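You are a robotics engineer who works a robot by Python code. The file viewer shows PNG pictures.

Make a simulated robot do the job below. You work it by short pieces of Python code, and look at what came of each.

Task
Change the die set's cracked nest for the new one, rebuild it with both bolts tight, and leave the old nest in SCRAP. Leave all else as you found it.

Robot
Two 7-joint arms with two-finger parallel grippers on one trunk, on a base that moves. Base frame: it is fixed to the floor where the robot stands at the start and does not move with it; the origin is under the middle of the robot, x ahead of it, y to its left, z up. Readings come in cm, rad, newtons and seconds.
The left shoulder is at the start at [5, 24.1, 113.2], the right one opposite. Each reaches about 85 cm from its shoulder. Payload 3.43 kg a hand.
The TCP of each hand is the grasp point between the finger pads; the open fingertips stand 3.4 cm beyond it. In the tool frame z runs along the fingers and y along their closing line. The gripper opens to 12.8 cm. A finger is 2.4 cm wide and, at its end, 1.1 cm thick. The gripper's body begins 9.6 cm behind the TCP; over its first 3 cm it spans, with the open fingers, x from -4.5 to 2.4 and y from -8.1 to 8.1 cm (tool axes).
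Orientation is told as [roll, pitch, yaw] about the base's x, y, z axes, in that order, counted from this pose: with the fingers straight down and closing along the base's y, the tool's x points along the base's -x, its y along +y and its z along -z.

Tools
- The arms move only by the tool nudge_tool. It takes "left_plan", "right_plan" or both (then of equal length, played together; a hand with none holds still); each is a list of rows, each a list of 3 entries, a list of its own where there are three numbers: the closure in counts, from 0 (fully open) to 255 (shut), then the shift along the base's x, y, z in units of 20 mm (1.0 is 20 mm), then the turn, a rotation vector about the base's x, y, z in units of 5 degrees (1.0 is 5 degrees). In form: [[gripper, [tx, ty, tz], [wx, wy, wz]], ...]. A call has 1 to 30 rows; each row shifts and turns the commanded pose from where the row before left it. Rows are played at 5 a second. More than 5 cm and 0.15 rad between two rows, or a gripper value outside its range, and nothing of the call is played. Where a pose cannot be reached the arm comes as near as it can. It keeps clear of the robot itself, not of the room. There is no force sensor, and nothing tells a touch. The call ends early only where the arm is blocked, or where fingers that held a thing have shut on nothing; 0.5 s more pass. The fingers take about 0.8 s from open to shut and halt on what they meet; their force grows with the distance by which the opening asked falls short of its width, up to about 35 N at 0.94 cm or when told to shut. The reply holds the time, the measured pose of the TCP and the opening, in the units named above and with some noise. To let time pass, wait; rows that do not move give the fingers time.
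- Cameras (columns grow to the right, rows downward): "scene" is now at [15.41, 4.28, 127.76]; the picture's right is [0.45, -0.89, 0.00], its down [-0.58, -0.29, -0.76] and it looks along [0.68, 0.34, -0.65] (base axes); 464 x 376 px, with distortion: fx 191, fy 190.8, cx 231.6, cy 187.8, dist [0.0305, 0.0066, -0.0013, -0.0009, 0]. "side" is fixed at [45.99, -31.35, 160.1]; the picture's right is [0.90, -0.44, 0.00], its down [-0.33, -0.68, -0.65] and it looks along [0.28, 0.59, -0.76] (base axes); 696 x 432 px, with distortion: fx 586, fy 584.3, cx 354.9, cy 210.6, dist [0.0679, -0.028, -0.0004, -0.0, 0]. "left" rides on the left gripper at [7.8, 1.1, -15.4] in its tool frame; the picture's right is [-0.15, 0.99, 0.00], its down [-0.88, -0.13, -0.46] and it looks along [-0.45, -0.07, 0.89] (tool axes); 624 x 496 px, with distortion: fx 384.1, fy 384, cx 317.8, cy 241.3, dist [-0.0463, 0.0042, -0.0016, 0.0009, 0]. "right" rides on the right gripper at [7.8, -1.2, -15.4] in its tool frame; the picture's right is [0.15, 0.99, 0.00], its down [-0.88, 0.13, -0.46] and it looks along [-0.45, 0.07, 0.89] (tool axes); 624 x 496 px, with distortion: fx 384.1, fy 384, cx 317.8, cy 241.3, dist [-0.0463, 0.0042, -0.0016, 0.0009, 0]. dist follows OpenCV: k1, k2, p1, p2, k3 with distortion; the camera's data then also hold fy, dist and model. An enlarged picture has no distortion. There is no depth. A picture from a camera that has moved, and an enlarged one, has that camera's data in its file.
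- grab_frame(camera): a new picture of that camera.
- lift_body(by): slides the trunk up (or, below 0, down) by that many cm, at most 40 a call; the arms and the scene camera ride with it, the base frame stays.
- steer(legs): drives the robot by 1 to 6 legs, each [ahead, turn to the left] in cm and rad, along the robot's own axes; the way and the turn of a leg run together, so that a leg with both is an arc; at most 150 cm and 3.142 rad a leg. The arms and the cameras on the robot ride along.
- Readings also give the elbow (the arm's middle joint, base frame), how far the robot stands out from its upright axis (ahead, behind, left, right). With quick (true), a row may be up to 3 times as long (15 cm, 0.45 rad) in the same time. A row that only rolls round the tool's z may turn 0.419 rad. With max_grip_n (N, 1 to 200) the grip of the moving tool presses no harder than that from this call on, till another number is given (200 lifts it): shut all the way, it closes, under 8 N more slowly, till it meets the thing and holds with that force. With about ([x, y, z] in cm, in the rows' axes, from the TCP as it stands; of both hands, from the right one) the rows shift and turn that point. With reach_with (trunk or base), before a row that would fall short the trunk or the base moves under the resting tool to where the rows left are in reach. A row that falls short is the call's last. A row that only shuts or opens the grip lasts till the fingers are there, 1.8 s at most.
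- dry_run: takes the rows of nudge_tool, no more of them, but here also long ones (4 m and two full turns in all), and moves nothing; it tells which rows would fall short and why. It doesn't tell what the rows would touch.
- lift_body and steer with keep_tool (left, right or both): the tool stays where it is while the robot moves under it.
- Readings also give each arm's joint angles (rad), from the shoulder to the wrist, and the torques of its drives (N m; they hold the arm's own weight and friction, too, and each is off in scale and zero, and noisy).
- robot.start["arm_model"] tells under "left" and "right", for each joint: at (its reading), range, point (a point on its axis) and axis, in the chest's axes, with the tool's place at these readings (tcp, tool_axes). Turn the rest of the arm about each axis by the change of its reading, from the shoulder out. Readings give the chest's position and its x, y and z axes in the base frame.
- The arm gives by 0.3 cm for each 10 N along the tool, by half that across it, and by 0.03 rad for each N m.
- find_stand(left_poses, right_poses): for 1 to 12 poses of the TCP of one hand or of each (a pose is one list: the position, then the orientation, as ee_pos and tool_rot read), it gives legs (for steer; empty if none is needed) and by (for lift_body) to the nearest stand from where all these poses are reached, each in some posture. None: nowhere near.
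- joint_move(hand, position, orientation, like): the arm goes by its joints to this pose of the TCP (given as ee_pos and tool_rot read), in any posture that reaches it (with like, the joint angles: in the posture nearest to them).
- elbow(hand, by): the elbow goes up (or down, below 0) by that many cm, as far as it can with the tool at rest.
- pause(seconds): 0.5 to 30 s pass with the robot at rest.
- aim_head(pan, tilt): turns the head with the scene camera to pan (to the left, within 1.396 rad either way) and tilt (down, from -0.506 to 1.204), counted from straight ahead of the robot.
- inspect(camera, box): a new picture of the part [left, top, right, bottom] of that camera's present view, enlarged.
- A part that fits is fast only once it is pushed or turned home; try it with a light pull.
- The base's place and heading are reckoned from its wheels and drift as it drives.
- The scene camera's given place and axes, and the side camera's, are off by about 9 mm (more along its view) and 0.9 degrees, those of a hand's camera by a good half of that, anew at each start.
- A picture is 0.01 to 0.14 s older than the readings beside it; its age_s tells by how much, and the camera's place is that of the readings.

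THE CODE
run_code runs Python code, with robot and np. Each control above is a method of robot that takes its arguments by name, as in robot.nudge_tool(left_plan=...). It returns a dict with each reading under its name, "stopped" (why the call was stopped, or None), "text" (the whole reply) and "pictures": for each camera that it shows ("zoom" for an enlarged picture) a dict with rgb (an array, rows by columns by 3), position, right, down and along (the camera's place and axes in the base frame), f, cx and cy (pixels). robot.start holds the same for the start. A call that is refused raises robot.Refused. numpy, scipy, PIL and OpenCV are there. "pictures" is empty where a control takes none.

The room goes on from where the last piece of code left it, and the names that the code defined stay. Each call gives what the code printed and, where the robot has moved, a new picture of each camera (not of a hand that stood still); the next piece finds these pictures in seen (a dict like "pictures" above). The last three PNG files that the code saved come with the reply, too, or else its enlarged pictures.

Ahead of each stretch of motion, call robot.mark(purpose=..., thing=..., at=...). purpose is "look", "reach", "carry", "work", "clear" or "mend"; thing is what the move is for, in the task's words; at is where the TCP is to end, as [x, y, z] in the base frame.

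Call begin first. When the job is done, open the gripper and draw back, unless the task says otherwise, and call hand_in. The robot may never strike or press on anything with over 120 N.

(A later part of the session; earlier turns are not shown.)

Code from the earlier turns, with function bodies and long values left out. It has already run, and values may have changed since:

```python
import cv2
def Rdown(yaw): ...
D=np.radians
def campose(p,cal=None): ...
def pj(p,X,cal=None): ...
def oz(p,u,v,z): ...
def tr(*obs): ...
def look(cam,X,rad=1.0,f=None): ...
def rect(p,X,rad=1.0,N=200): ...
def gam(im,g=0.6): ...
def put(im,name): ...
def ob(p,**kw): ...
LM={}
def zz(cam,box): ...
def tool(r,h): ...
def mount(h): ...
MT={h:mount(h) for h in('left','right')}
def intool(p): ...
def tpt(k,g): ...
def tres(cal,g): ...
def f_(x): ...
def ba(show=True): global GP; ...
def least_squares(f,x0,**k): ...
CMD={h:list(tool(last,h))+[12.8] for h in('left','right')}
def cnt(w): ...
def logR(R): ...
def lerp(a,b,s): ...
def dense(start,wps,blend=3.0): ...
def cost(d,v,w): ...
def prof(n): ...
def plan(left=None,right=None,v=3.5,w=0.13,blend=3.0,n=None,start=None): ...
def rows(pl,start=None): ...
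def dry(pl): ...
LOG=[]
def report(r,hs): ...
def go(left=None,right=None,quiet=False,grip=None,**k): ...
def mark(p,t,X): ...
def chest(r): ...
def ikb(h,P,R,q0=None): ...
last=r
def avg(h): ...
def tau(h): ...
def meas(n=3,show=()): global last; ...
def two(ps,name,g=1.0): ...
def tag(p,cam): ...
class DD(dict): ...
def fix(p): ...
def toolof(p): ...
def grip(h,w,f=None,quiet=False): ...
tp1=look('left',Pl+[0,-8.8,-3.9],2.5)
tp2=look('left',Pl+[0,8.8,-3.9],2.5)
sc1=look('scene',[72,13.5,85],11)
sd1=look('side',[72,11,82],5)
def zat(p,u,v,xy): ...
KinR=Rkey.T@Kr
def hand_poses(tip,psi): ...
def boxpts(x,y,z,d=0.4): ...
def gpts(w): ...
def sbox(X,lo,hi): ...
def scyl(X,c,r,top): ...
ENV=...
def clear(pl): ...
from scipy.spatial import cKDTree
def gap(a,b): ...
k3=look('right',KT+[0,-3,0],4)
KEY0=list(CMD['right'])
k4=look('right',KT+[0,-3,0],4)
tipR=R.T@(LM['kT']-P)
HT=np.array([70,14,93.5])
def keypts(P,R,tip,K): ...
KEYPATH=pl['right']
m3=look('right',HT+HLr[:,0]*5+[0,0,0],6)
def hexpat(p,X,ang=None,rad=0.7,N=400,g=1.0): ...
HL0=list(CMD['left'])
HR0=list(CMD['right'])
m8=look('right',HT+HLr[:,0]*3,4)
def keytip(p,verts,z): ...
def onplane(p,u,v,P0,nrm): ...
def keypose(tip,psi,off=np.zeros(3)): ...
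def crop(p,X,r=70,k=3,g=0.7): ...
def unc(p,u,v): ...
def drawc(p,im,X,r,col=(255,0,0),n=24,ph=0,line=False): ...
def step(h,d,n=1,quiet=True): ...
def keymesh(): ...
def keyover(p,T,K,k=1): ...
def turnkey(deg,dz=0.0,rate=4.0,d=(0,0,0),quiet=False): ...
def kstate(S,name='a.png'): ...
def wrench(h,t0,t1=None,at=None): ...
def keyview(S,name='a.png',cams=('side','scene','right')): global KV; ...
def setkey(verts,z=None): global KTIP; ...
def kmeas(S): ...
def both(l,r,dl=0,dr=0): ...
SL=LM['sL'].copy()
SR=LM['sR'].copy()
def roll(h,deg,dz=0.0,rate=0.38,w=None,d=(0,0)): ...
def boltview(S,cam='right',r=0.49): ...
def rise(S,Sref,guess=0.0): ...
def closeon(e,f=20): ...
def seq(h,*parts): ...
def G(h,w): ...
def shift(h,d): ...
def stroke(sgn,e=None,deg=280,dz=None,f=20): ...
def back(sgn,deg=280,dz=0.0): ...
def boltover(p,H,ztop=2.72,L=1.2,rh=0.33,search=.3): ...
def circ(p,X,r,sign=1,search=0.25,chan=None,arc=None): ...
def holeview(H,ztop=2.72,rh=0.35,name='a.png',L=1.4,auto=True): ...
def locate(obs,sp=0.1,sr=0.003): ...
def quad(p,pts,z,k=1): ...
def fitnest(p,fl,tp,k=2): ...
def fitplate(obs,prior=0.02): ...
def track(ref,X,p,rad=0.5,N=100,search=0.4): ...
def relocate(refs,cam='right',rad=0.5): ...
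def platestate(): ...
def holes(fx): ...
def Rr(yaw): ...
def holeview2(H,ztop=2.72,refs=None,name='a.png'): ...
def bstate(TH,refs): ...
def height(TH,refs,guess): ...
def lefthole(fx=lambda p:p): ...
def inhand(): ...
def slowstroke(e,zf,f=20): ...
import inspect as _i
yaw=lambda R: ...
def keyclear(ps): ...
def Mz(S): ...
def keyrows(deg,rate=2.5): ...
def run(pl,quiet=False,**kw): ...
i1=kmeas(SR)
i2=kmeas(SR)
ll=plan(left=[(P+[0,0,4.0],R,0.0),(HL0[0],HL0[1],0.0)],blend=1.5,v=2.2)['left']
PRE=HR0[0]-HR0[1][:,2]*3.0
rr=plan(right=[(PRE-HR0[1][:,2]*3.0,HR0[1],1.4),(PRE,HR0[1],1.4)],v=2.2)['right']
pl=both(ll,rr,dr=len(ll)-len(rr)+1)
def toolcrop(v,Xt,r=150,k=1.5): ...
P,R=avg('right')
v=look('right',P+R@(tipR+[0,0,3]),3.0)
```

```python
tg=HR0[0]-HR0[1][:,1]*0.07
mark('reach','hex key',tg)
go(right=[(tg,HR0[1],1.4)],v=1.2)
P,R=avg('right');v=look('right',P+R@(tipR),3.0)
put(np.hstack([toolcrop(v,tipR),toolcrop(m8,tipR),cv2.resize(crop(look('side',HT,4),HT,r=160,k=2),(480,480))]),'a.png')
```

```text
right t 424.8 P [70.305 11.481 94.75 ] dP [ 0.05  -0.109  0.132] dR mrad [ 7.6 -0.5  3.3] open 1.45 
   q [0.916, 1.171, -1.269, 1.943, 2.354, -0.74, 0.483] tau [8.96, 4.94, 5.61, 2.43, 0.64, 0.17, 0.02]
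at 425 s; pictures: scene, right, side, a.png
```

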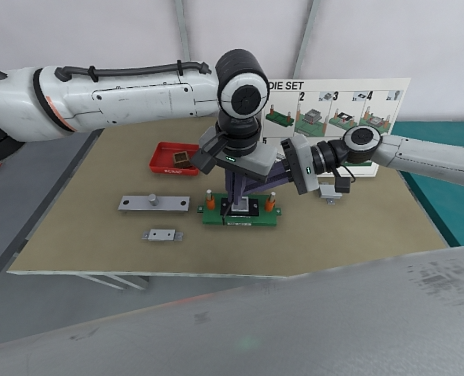

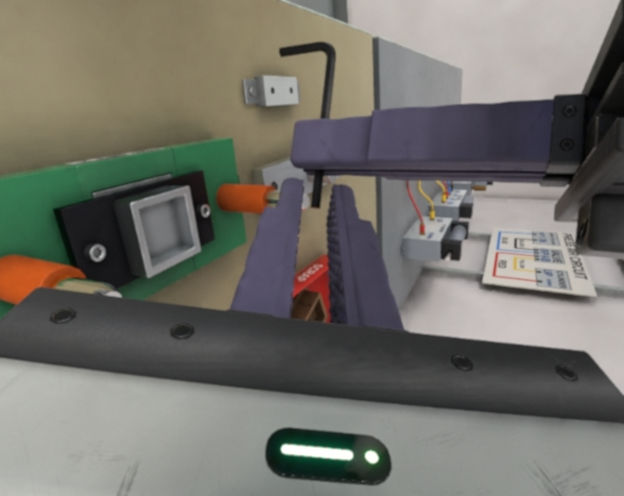

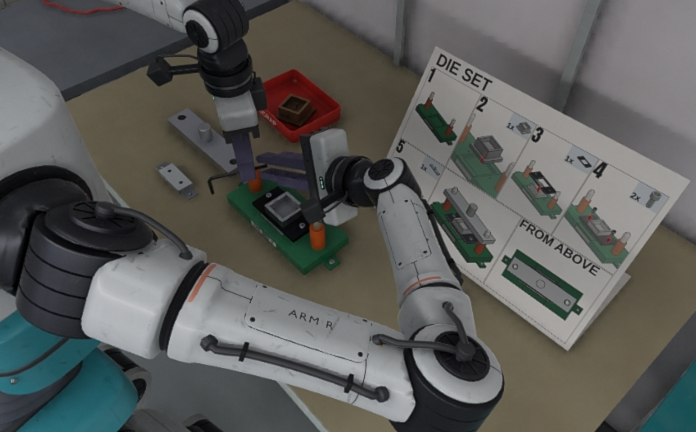

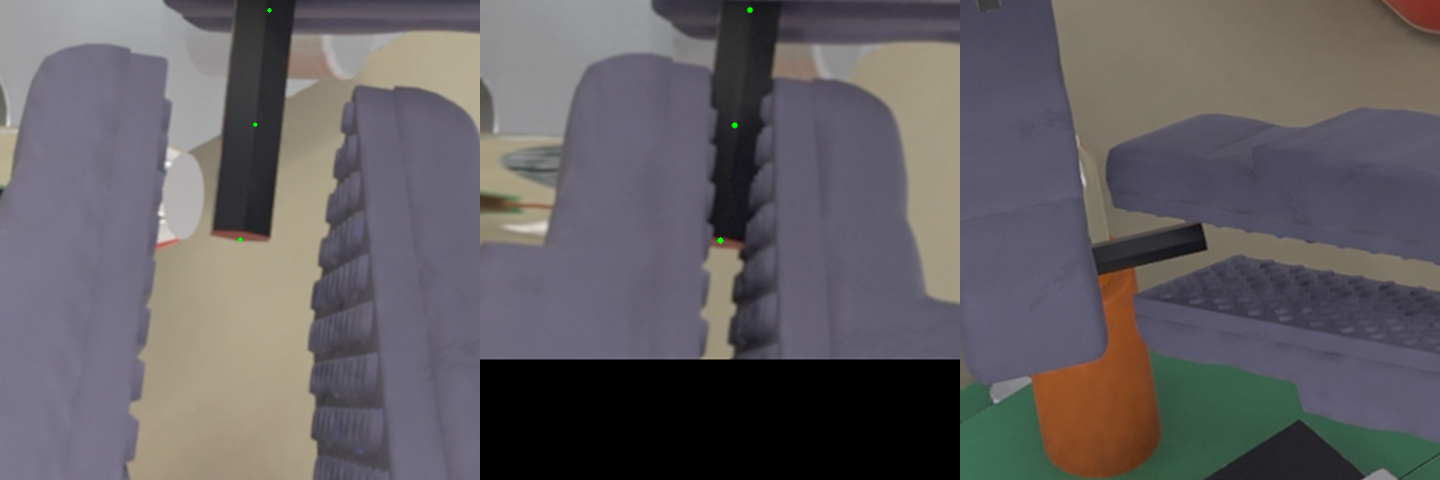

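```python
run(seq('right',shift('right',HR0[1][:,2]*0.12),G('right',0.0)),max_grip_n=200)
P,R=avg('right');v=look('right',P+R@(tipR),3.0)
put(np.hstack([toolcrop(v,tipR),toolcrop(m8,tipR),cv2.resize(crop(look('side',HT,4),HT,r=160,k=2),(480,480))]),'a.png');print(last['left_opening'])
```

```text
right t 425.7 P [70.362 11.673 94.64 ] dP [ 0.124 -0.024  0.074] dR mrad [ 4.8 -2.5  5. ] open 0.4 
   q [0.918, 1.169, -1.271, 1.944, 2.349, -0.738, 0.485] tau [9.69, 3.92, 6.0, 2.2, 0.95, 0.28, 0.17]
0.36
at 426 s; pictures: scene, right, side, a.png
```

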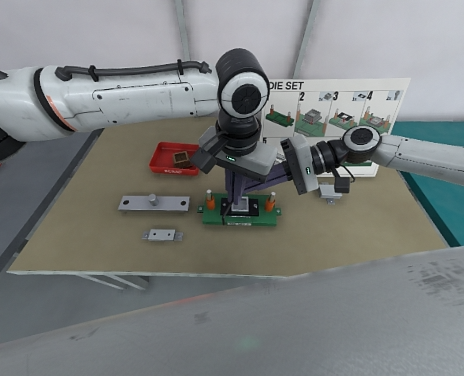

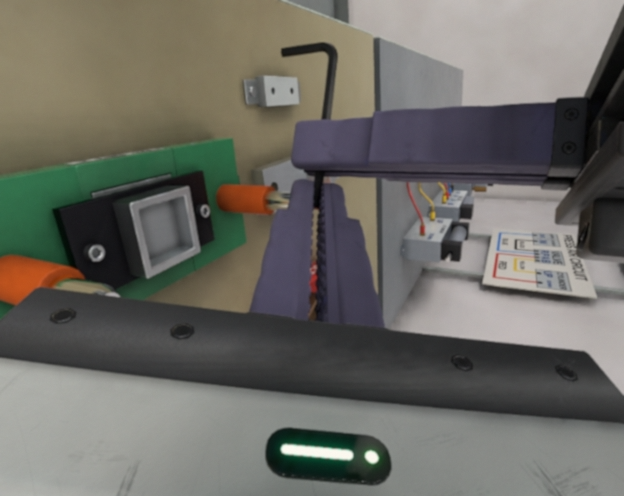

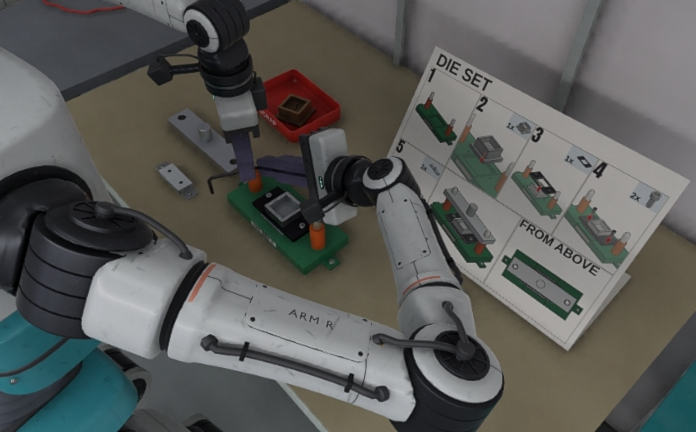

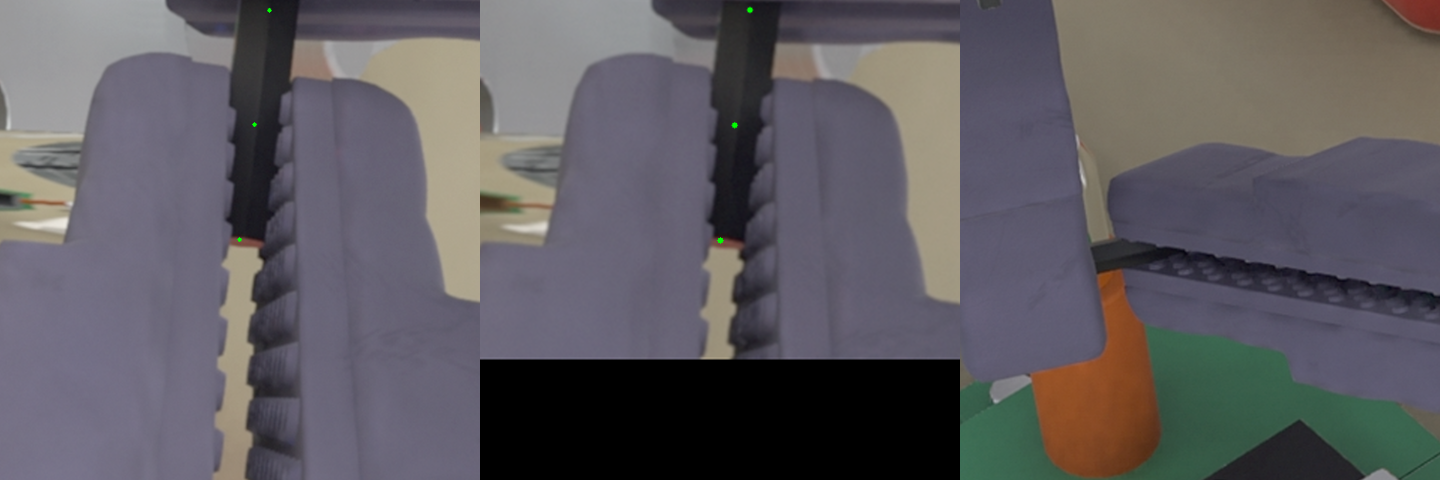

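```python
for i in range(1,8):
    r=LOG[i][1];print(i,r['t'],r['left_opening'],r['left_joint torques'],r['left_joint angles'],np.round(tool(r,'left')[0],2),r['stopped'])
print(LOG[6][1]['text'])
_l=last
for i in (3,4,5):
    last=LOG[i][1];print(i,wrench('left',(np.array(LOG[1][1]['left_joint torques'])+LOG[2][1]['left_joint torques'])/2,np.array(LOG[i][1]['left_joint torques'])))
last=_l
for p in (tp1,tp2): print(toolof(p)[0],p['f'])
put(np.hstack([tp1['rgb'],tp2['rgb']]),'a.png');put(np.hstack([cv2.resize(sc1['rgb'],(533,432)),sd1['rgb']]),'b.png')
```

```text
1 19.4 4.1 [18.47, -0.08, 4.52, -0.05, -0.34, 0.17, 0.0] [1.585, -0.112, -1.761, 1.3, 1.637, -1.393, 1.185] [72.24 13.62 90.35] None
2 20.4 2.81 [17.94, -0.35, 4.57, -0.48, -0.27, 0.1, -0.08] [1.585, -0.115, -1.759, 1.302, 1.635, -1.393, 1.19] [72.2  13.5  90.31] None
3 21.0 2.47 [17.86, -0.31, 4.65, -0.33, -0.19, 0.21, -0.1] [1.585, -0.115, -1.761, 1.302, 1.635, -1.393, 1.19] [72.2  13.52 90.31] None
4 22.2 2.46 [20.78, -1.11, 6.86, -0.57, 0.02, 0.67, -0.05] [1.6, -0.113, -1.744, 1.306, 1.646, -1.414, 1.19] [72.06 13.43 91.37] None
5 24.1 2.46 [20.51, 0.19, 6.14, -1.3, -0.23, 0.01, -0.06] [1.662, -0.108, -1.676, 1.309, 1.689, -1.485, 1.187] [72.25 13.51 95.69] None
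6 26.5 0.04 [17.85, -0.21, 5.04, -0.71, -0.37, 0.05, -0.06] [1.672, 0.67, -1.749, 1.597, 1.651, -1.454, 0.693] [73.31 44.23 94.21] stopped in row 11 (left hand): the held thing left the tool; the commanded pose is now the measured one
7 29.1 2.07 [17.72, 0.71, 5.02, -0.97, -0.28, 0.11, -0.08] [1.731, 0.258, -1.639, 1.703, 1.721, -1.527, 0.778] [68.62 23.94 99.22] None
t: 26.5
left_ee_pos: [57.51, 63.43, 94.21]
left_tool_rot: [-0.001, 0.002, 0.29]
left_opening: 0.04
left_joint angles: [1.672, 0.67, -1.749, 1.597, 1.651, -1.454, 0.693]
left_joint torques: [17.85, -0.21, 5.04, -0.71, -0.37, 0.05, -0.06]
left_elbow: [29.52, 73.55, 121.23]
right_ee_pos: [74.16, 3.4, 94.81]
right_tool_rot: [-0.478, 0.245, 1.208]
right_opening: 2.93
right_joint angles: [1.829, 1.295, -2.0, 2.325, 1.115, -1.763, 0.262]
right_joint torques: [7.51, -1.82, 4.6, 0.0, -0.41, -0.54, -0.01]
right_elbow: [62.95, -17.41, 121.07]
left joints allow a turn about the tool's z of: [3.665, -2.269]
trunk travel left (down, up): [-36.1, 4.0]
robot x, y, heading: [23.07, 21.69, 0.517]
stands out: [55.0, 28.0, 48.6, 59.9]
chest position: [23.25, 21.83, 119.14]
chest axes: [[0.8725, 0.4886, 0.0], [-0.4886, 0.8725, -0.0004], [-0.0002, 0.0003, 1.0]]
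head pan, tilt: [-0.199, 0.948]
stopped in row 11 (left hand): the held thing left the tool; the commanded pose is now the measured one
3 (array([-0.2, -0.4, -0.2]), array([-0.01,  0.02, -0.05]))
4 (array([-0.1, -2.4,  5.9]), array([-0.02,  0.03,  0.  ]))
5 (array([-0.1,  0.6,  6. ]), array([-0.02,  0.05, -0.  ]))
[72.24  13.462 95.718] 2003.9
[72.24  13.462 95.718] 1876.7
Traceback (most recent call last):
  File "code162", line 9, in <module>
    put(np.hstack([tp1['rgb'],tp2['rgb']]),'a.png');put(np.hstack([cv2.resize(sc1['rgb'],(533,432)),sd1['rgb']]),'b.png')
                                                        ~~~~~~~~~^^^^^^^^^^^^^^^^^^^^^^^^^^^^^^^^^^^^^^^^^^^^^^^
ValueError: all the input array dimensions except for the concatenation axis must match exactly, but along dimension 0, the array at index 0 has size 432 and the array at index 1 has size 434
at 426 s; pictures: a.png
```

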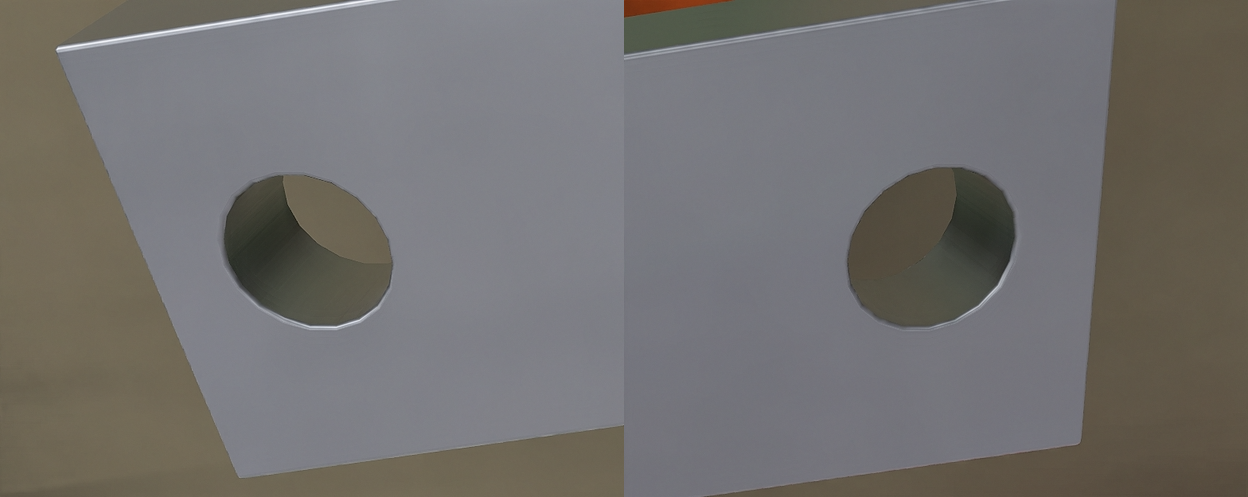

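```python
for z in (3.6,3.8,4.0,4.5):
    a=oz(intool(tp1),308,252,z);b=oz(intool(tp2),308,249,z);print(z,a,b,np.linalg.norm(a-b))
    c1=oz(intool(tp1),57,49,z);c2=oz(intool(tp1),239,477,z);c3=oz(intool(tp2),1081-624,443,z);print('   ',np.linalg.norm(c1-c2),np.linalg.norm(c3-c2))
put(sc1['rgb'],'a.png');put(sd1['rgb'],'b.png')
X=np.array([73.09,40.03,81]);put(look('side',X,6)['rgb'],'c.png')
```

```text
3.6 [ 0.072 -8.691  3.6  ] [0.134 8.712 3.6  ] 17.402988026948584
    4.889505589612449 20.739660716839033
3.8 [-0.004 -8.799  3.8  ] [0.059 8.791 3.8  ] 17.590147540172467
    4.942089518569949 20.962704299824967
4.0 [-0.08  -8.908  4.   ] [-0.017  8.87   4.   ] 17.77730705339635
    4.994673447527451 21.185747882810904
4.5 [-0.271 -9.179  4.5  ] [-0.206  9.066  4.5  ] 18.245205836456048
    5.126133269921204 21.74335684027576
at 426 s; pictures: a.png, b.png, c.png
```

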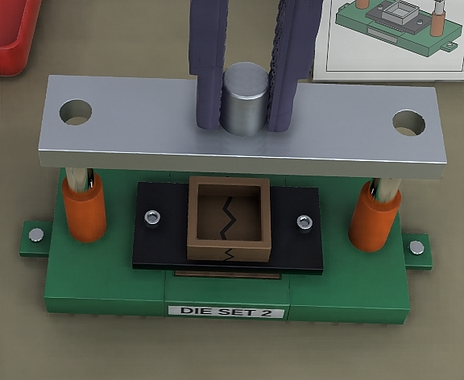

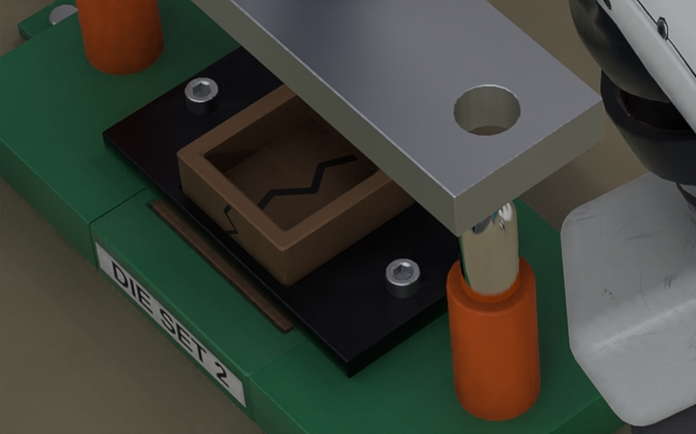

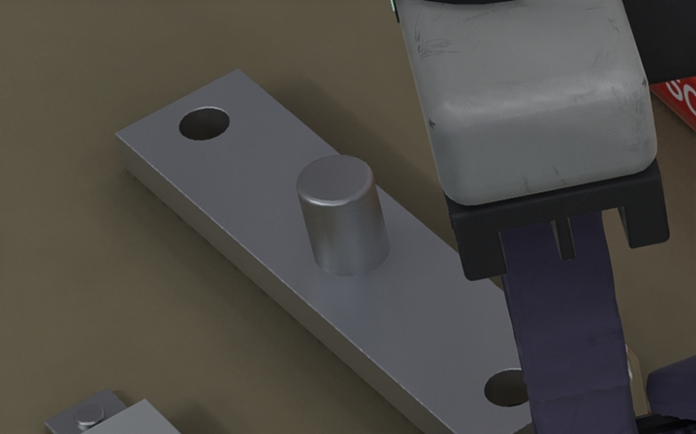

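```python
P,R,w=CMD['left']
mark('clear','hex key',P+[0,0,3.3])
st={'left':[P,R,1.8],'right':CMD['right']}
run({'left':[[P,R,1.8]]+plan(left=[(P+[0,0,3.3],R,1.8)],v=1.6,start=st)['left']})
P,R=avg('right');v=look('right',P+R@(tipR+KinR[:,0]*5),6.5)
def tc(v,Xt,rad):
    P,R=toolof(v);X=P+R@np.array(Xt);o,Rc,_=campose(v);r=int(rad*v['f']/((X-o)@Rc[:,2]));return cv2.resize(crop(v,X,r=r,k=1,g=.7),(500,500))
a_=tc(v,tipR+KinR[:,0]*5,6);b_=tc(m3,tipR+KinR[:,0]*5,6)
put(np.hstack([a_,b_,(a_//2+b_//2)]),'a.png');print(last['right_opening'])
```

```text
left t 427.5 P [67.067 15.272 99.05 ] dP [-0.001 -0.027 -0.02 ] dR mrad [-3.6  1.7  2.9] open 1.76 
   q [1.592, 0.016, -1.485, 1.592, 1.595, -1.653, 0.923] tau [17.26, -0.42, 4.96, -0.44, -0.2, 0.02, -0.09]
0.4
at 427 s; pictures: scene, left, side, a.png
```

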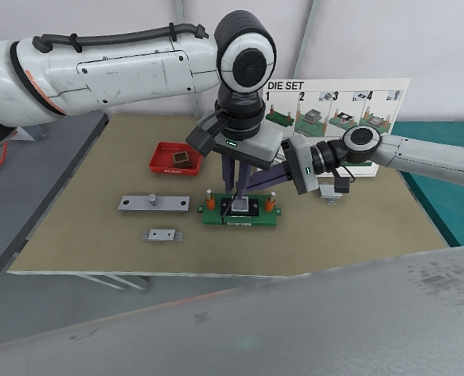

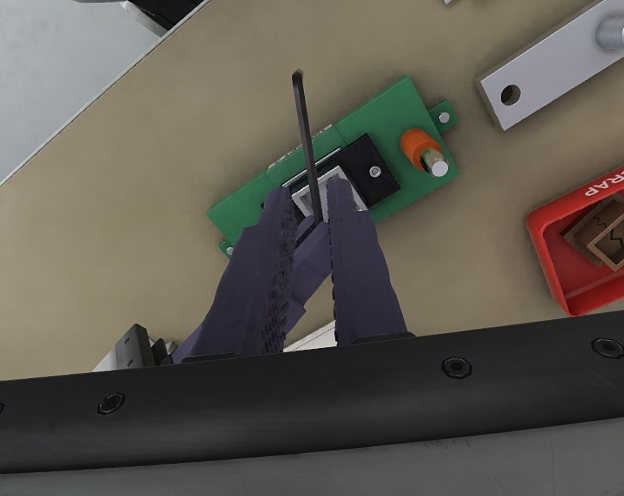

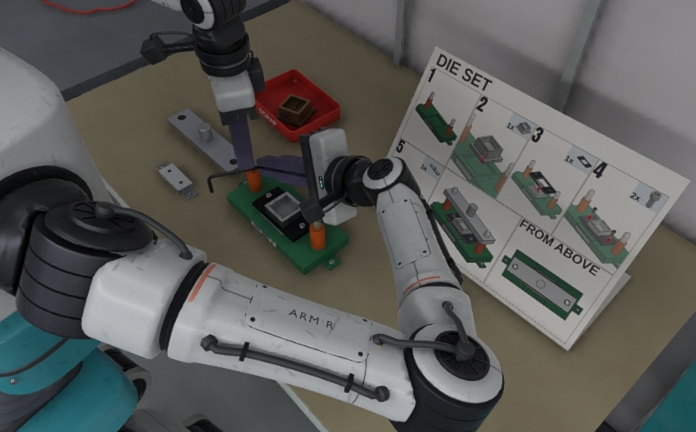

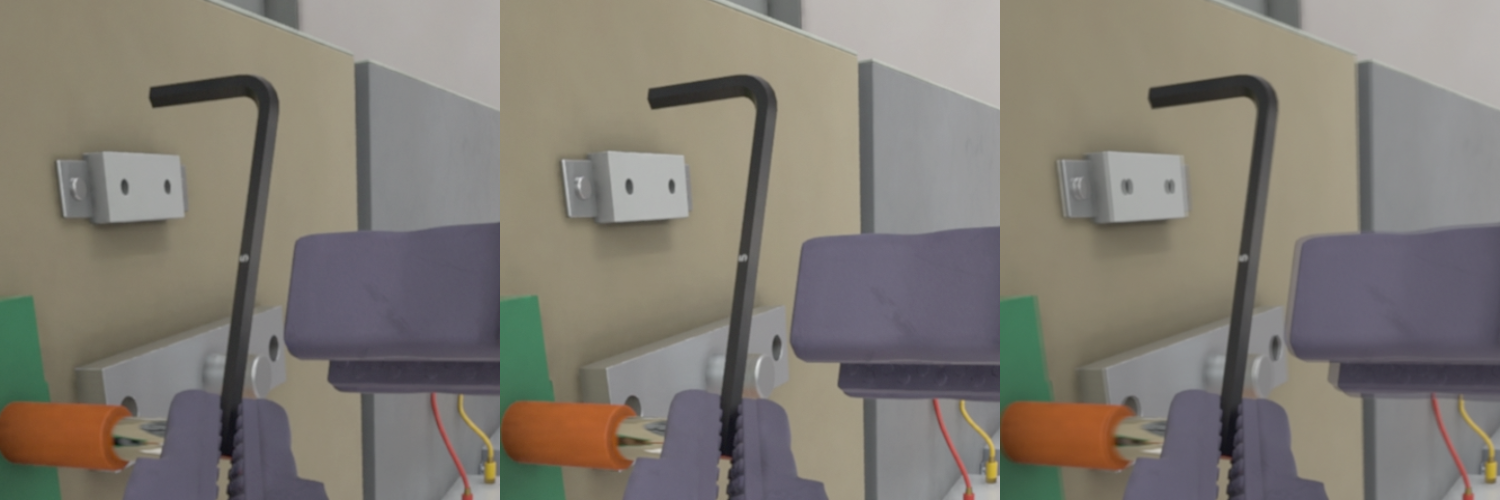

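```python
rr=[list(p) for p in KEYPATH[::-1][1:]]
SH=np.array([73.09,40.03+0.05,83.1]);RT=Rdown(D(1.4))
ll=plan(left=[(np.array([69.5,26,99.0]),Rdown(D(-14)),2.8),(np.r_[SH[:2],89.0],RT,4.0),(SH,RT,4.0)],blend=2.5,n=17)['left']
pl=both(ll,rr);clear(pl);dry(pl);print([gap(a,b) for a,b in zip(pl['left'],pl['right'])])
KP=np.array([tipR+KinR[:,0]*x for x in np.linspace(0,9.3,20)]+[tipR+KinR[:,0]*9.2+KinR[:,2]*z for z in np.linspace(0,3.5,8)])
print([round(float(cKDTree(gpts(a[2])@a[1].T+a[0]).query(KP@b[1].T+b[0])[0].min()),1) for a,b in zip(pl['left'],pl['right'])])
print([min((round(float(ENV[k](KP@b[1].T+b[0]).min()),1),k) for k in ENV) for b in pl['right']])
```

```text
left {'table': 1.62, 'top': 0.3}
right {'table': 1.15, 'postR': 1.84, 'block': 2.07}
dry 23 every row is in reach
[1.52, 2.02, 3.7, 5.77, 8.11, 10.1, 11.57, 13.16, 15.11, 17.36, 19.76, 22.05, 24.01, 24.8, 24.91, 24.93, 25.12, 24.85, 24.06, 23.46, 23.09, 22.57, 22.32]
[2.3, 2.7, 4.7, 8.4, 12.2, 15.9, 19.2, 21.7, 23.8, 26.3, 29.0, 31.8, 34.3, 35.6, 36.4, 37.2, 38.1, 39.1, 40.1, 41.1, 42.2, 42.8, 43.2]
[(9.4, 'postL'), (9.1, 'postR'), (8.1, 'postR'), (6.8, 'postR'), (5.5, 'postR'), (4.4, 'postR'), (3.4, 'postR'), (2.9, 'postR'), (2.8, 'postR'), (3.4, 'postR'), (4.3, 'postR'), (5.3, 'postR'), (5.9, 'table'), (5.7, 'table'), (5.5, 'table'), (5.3, 'block'), (4.3, 'block'), (3.7, 'block'), (3.8, 'block'), (4.0, 'block'), (3.7, 'block'), (2.2, 'block'), (1.0, 'block')]
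at 427 s; pictures: scene, side
```

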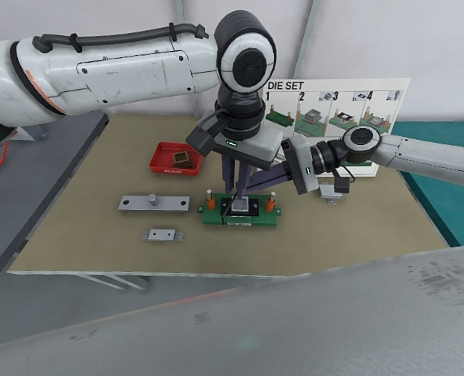

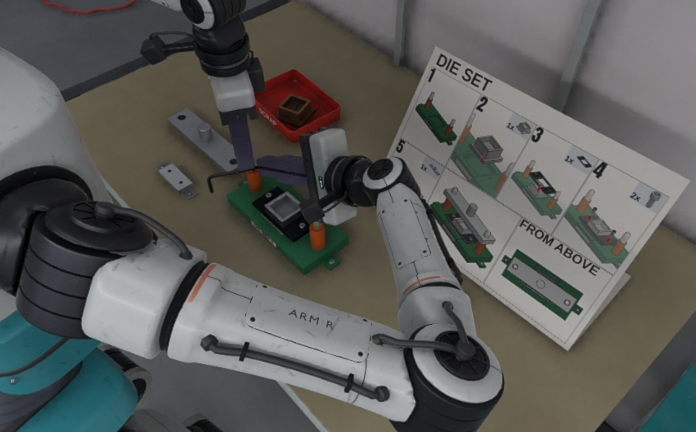

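```python
mark('carry','hex key',KEY0[0])
run(pl)
X=np.array([79.5,-14.5,80.3])
v=look('right',X,6.5);s_a=look('side',X,7);s_b=look('scene',X,7)
put(np.hstack([v['rgb'],k3['rgb']]),'a.png');put(np.hstack([cv2.resize(s_a['rgb'],(696,432)),cv2.resize(s_b['rgb'],(533,432))]),'b.png')
```

```text
left t 432.5 P [73.067 40.178 83.18 ] dP [-0.023  0.098  0.08 ] dR mrad [-5.  -1.1 -0.9] open 3.78 
   q [1.333, 0.572, -1.625, 1.539, 1.377, -1.381, 0.794] tau [18.3, 0.46, 4.82, 1.38, -0.28, 0.06, -0.09]
right t 432.5 P [77.661 -8.61  82.96 ] dP [-0.    -0.073  0.11 ] dR mrad [-6.6  6.6 -0.4] open 0.4 
   q [1.309, 0.808, -1.913, 2.009, 0.684, -1.738, 0.157] tau [11.2, 2.0, 4.7, 1.19, -0.39, -0.66, -0.12]
at 432 s; pictures: scene, right, left, side, a.png, b.png
```

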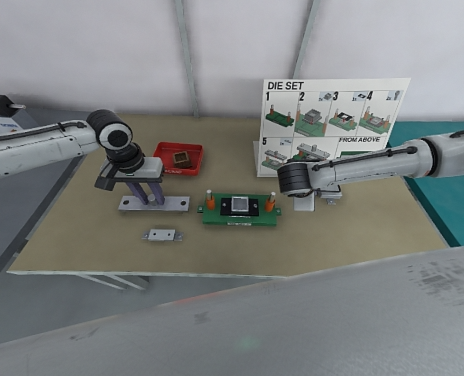

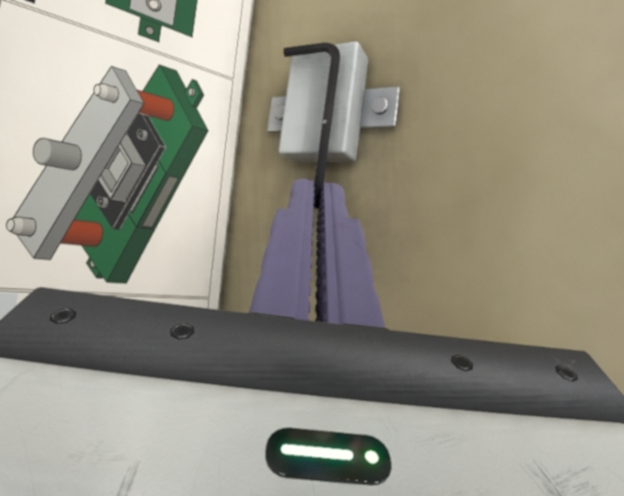

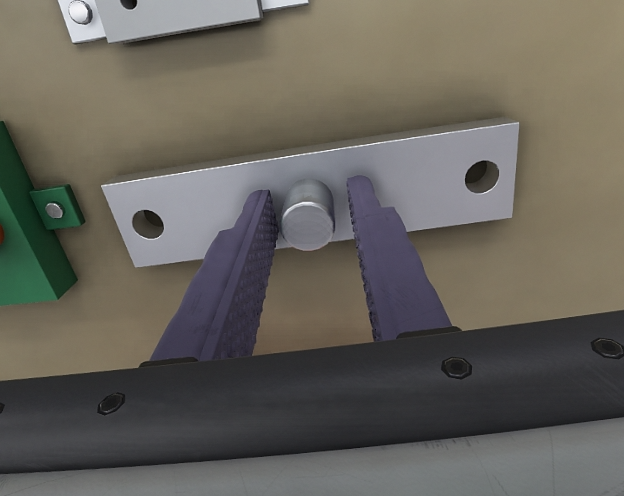

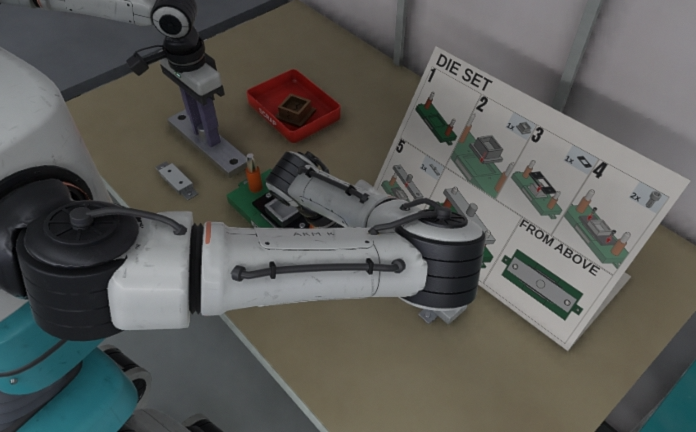

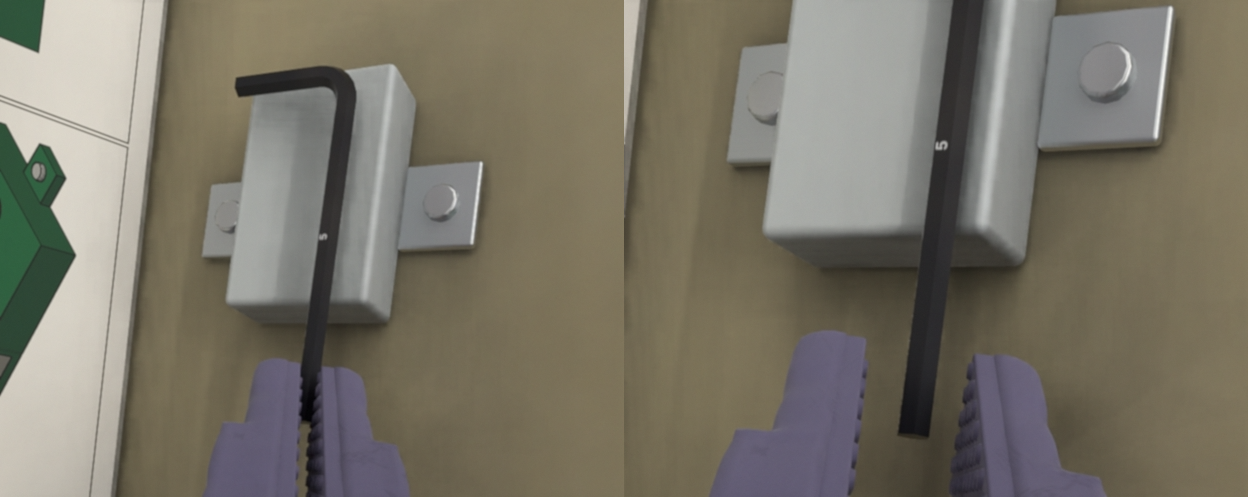

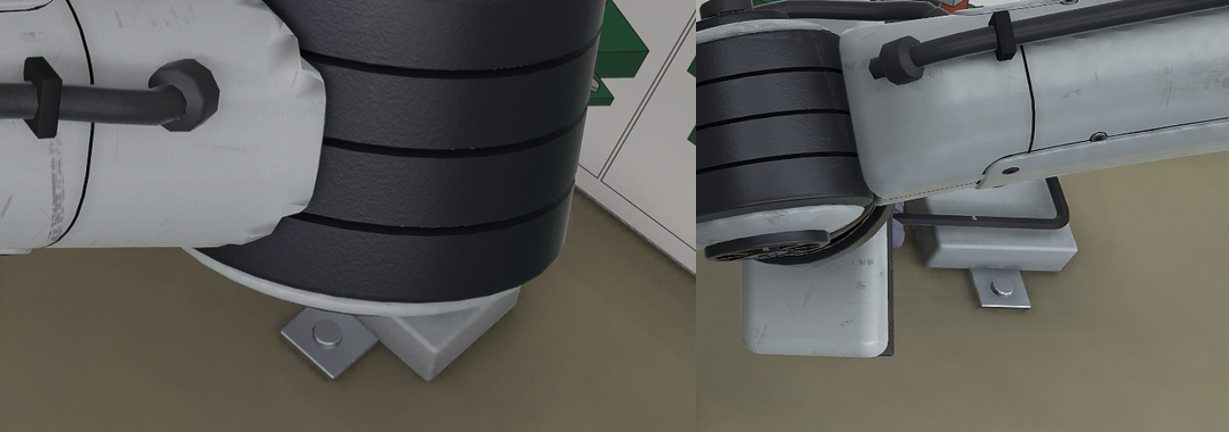

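```python
go(right=[(KEY0[0]+[0,0.05,0],KEY0[1],0.0)],n=2)
P,R=avg('right');Xt=tipR+KinR[:,0]*3.3;v=look('right',P+R@Xt,4.0)
a_=tc(v,Xt,4.2);b_=tc(k4,Xt,4.2)
put(np.hstack([a_,b_,(a_//2+b_//2)]),'a.png');put(look('scene',X,4)['rgb'],'b.png')
```

```text
right t 433.1 P [77.658 -8.379 82.39 ] dP [-0.004  0.108  0.16 ] dR mrad [-3.   4.6  2. ] open 0.4 
   q [1.299, 0.799, -1.915, 1.993, 0.677, -1.731, 0.162] tau [10.8, 1.45, 4.36, 1.43, -0.54, -0.76, -0.03]
at 433 s; pictures: scene, right, side, a.png, b.png
```

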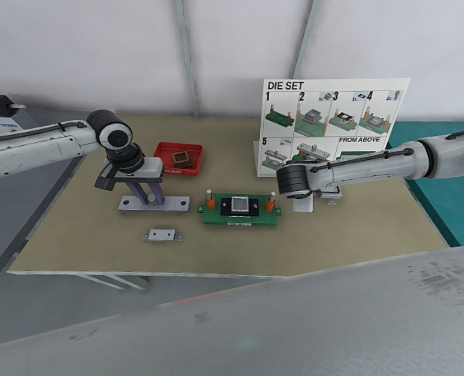

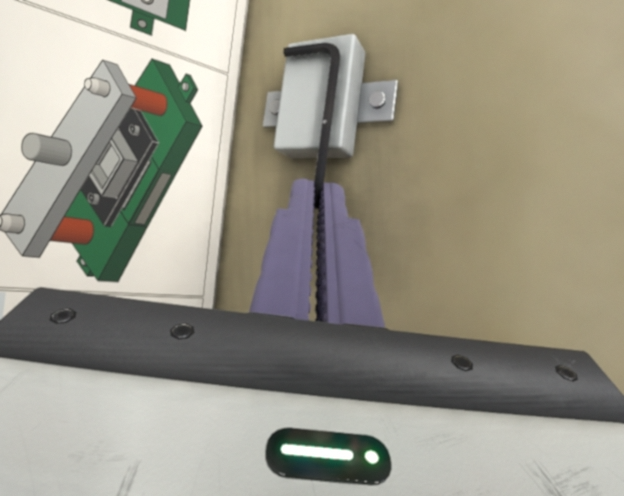

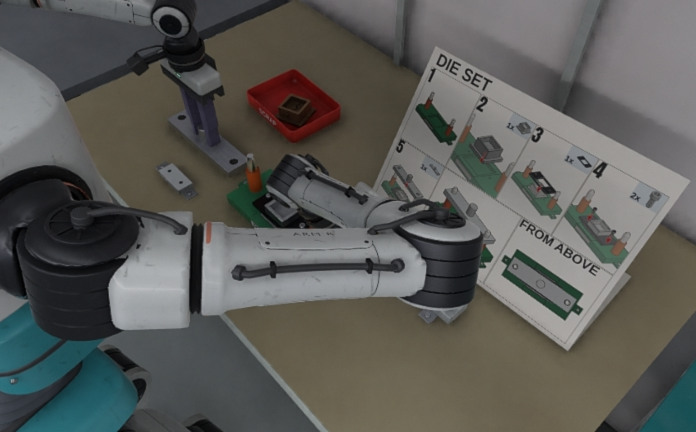

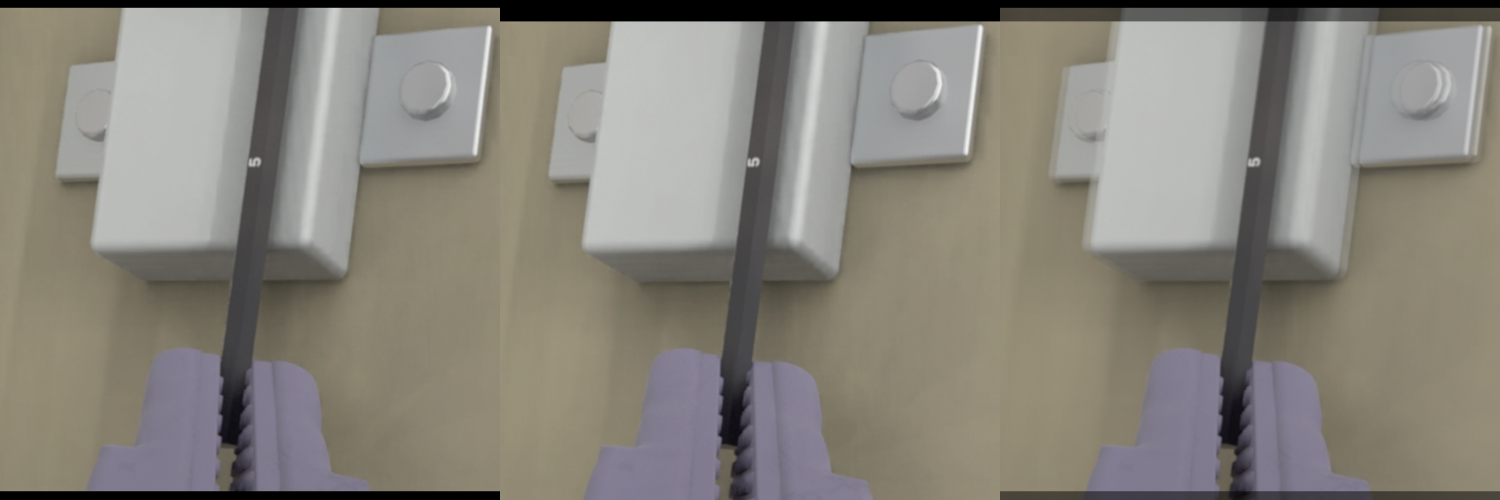

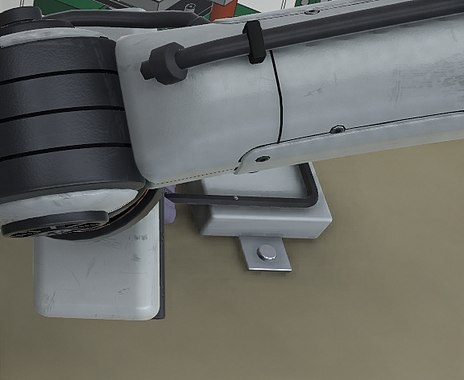

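```python
P=CMD['right'][0]+[-0.09,0,-0.07];R=KEY0[1]
st={'left':CMD['left'],'right':[P,R,1.5]}
PK=LOG[0][0]['right']
ret=plan(right=[(P-R[:,2]*2.4,R,1.5),(P-R[:,2]*2.4+[-0.5,-1,4.5],R,1.5),(PK[0]+[-2,-4,0],PK[1],4.0)],start=st,blend=1.2,v=2.5)
clear(ret);dry({'right':[[P,R,0.0],[P,R,1.5]]+ret['right']})
KW=KP@KEY0[1].T+KEY0[0];print([round(float(cKDTree(gpts(a[2])@a[1].T+a[0]).query(KW)[0].min()),1) for a in ret['right']])
run({'right':[[P,R,0.0]]},True)
mark('clear','hex key',ret['right'][-1][0])
run({'right':[[P,R,1.5]]+ret['right']})
s_a=look('side',X,7);s_b=look('scene',X,7)
put(np.hstack([cv2.resize(s_a['rgb'],(696,432)),cv2.resize(s_b['rgb'],(533,432))]),'b.png')
```

```text
right {'table': 0.52, 'postR': 2.28, 'block': 2.39}
dry 15 every row is in reach
[0.7, 1.2, 2.5, 4.2, 5.7, 7.0, 8.2, 9.4, 10.7, 12.0, 13.0, 13.8, 14.1]
right t 437.0 P [ 69.941 -22.059  95.15 ] dP [-0.059 -0.059  0.15 ] dR mrad [1.1 2.  0.4] open 3.87 
   q [1.529, 1.504, -1.679, 2.388, 1.03, -1.775, 0.11] tau [5.45, 0.29, 4.48, 0.15, -0.43, -0.45, -0.02]
at 437 s; pictures: scene, right, side, b.png
```

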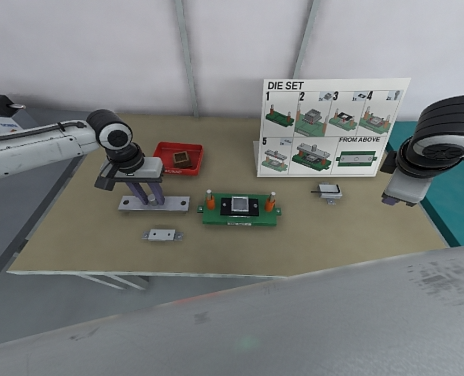

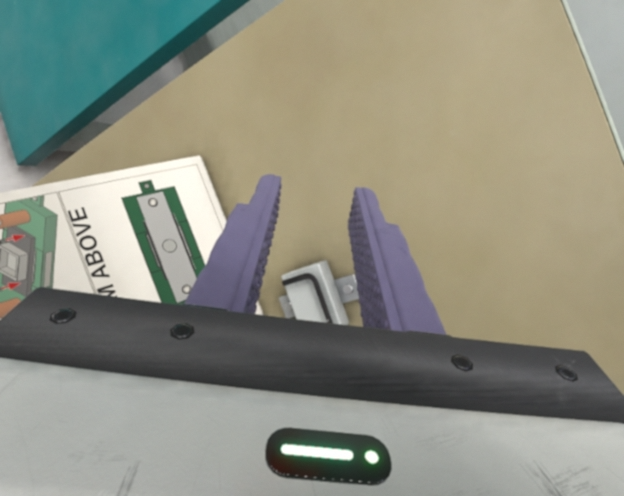

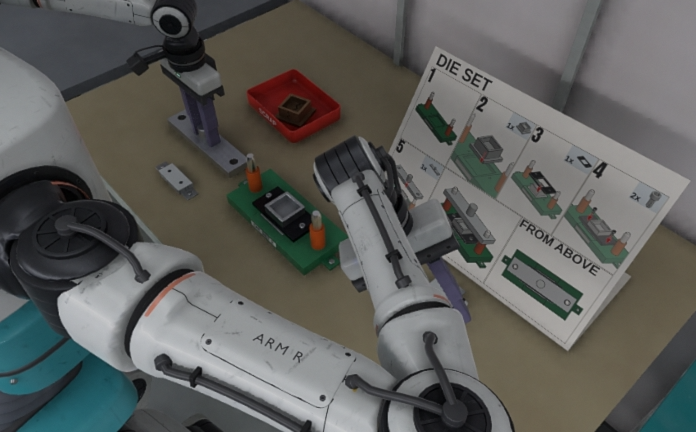

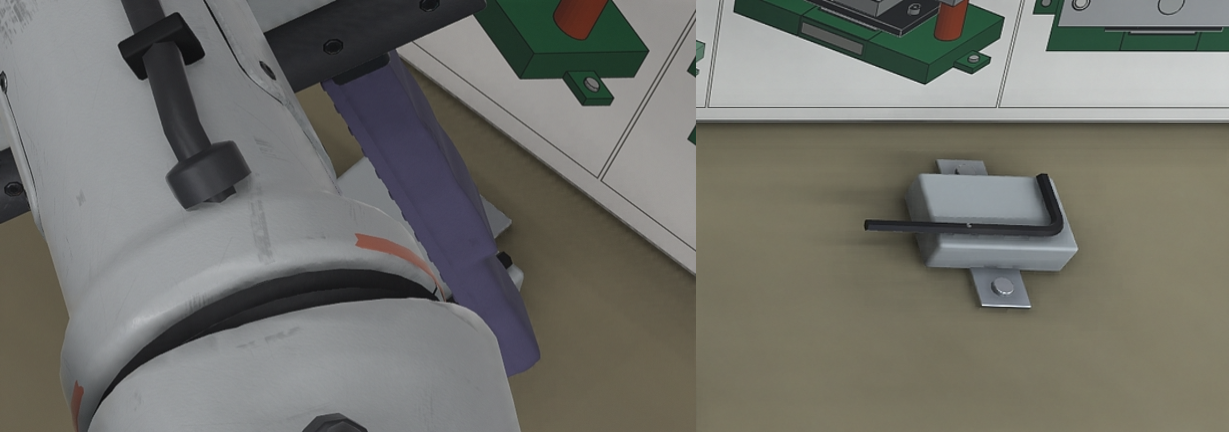

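```python
def plateintool(z=3.6,save='a.png'):
    P,R=avg('left');ims=[];Cs=[];vs=[]
    for s in(-1,1):
        v=look('left',P+R@[0,s*8.78,z],2.0);q=intool(v);C,sc=circ(q,[0,s*8.78,z],0.835,sign=-1,search=0.6)
        im=crop(q,C,r=130,k=2,g=.8);drawc(q,im,C,0.835);ims.append(im);Cs.append(C);vs.append(v)
    o=MT['left'][0];k=17.555/np.linalg.norm(Cs[0]-Cs[1]);Cs=[o+(C-o)*k for C in Cs]
    d=Cs[1]-Cs[0];print('holes in tool',Cs,'centre',(Cs[0]+Cs[1])/2,'skew deg',np.degrees(np.arctan2(d[0],d[1])))
    put(np.hstack(ims),save);return Cs
Cs=plateintool()
ims=[]
for S in (SL,SR):
    ims+=[crop(look('side',S,1),S,r=45,k=4),crop(sd1,S,r=45,k=4)]
put(np.hstack(ims),'b.png')
put(look('side',[72,13.5,81.5],6)['rgb'],'c.png')
```

```text
holes in tool [array([ 0.164, -8.864,  3.586]), array([0.147, 8.691, 3.586])] centre [ 0.156 -0.087  3.586] skew deg -0.054355148775827325
at 437 s; pictures: a.png, b.png, c.png
```

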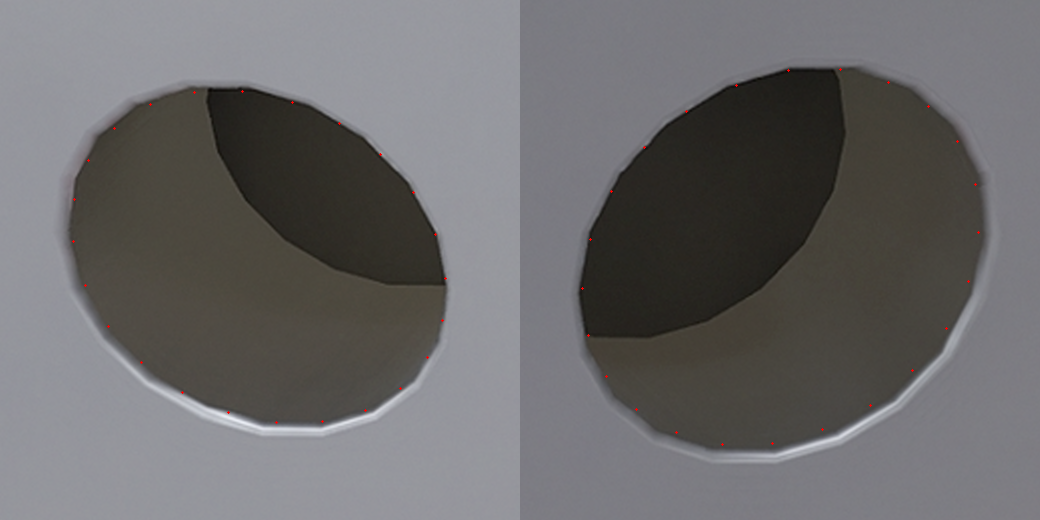

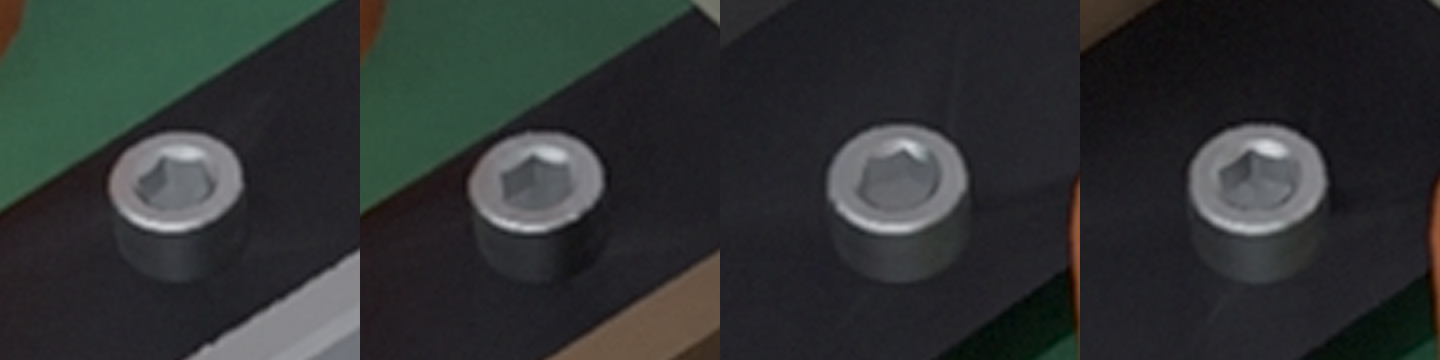

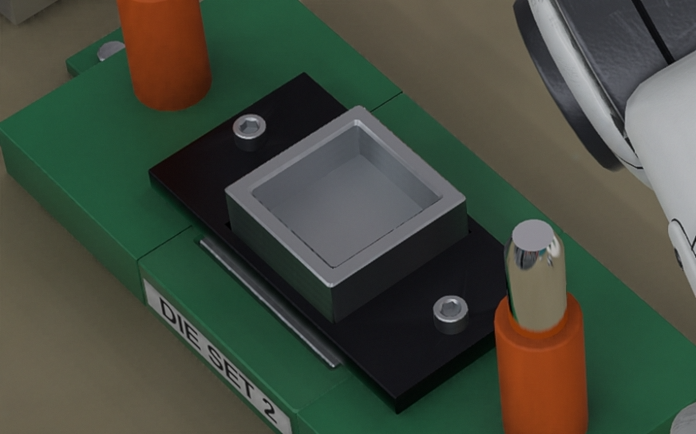

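```python
mark('reach','top plate',CMD['left'][0]+[-0.12,-0.07,0])
P,R,w=CMD['left'];P=P+[-0.12,-0.07,0]
run({'left':[[P,R,3.0],[P,R,0.0]]},max_grip_n=200);T0=tau('left')
Cs=plateintool()
mark('carry','top plate',[72.1,13.5,90.1])
go(left=[(P+[0,0,1.5],)],n=3);print(wrench('left',T0))
Cs=plateintool()
```

```text
left t 437.9 P [72.945 40.048 82.92 ] dP [-0.025  0.038 -0.18 ] dR mrad [-2.  -0.1  2.1] open 2.45 
   q [1.332, 0.571, -1.627, 1.541, 1.374, -1.381, 0.801] tau [17.8, -0.32, 4.71, 1.1, -0.14, 0.02, -0.04]
holes in tool [array([ 0.079, -8.77 ,  3.469]), array([0.037, 8.785, 3.469])] centre [0.058 0.008 3.469] skew deg -0.1350548590375771
left t 438.9 P [73.019 39.983 84.57 ] dP [ 0.049 -0.027 -0.03 ] dR mrad [-4.  -1.1 -1.9] open 2.44 
   q [1.353, 0.579, -1.609, 1.564, 1.393, -1.41, 0.805] tau [20.58, -0.24, 6.07, 1.08, -0.27, 0.15, -0.09]
(array([0.8, 0.1, 4.3]), array([-0.01,  0.  , -0.05]))
holes in tool [array([ 0.049, -8.757,  3.46 ]), array([0.041, 8.798, 3.46 ])] centre [0.045 0.021 3.46 ] skew deg -0.026998291995318932
at 439 s; pictures: scene, left, side, a.png
```

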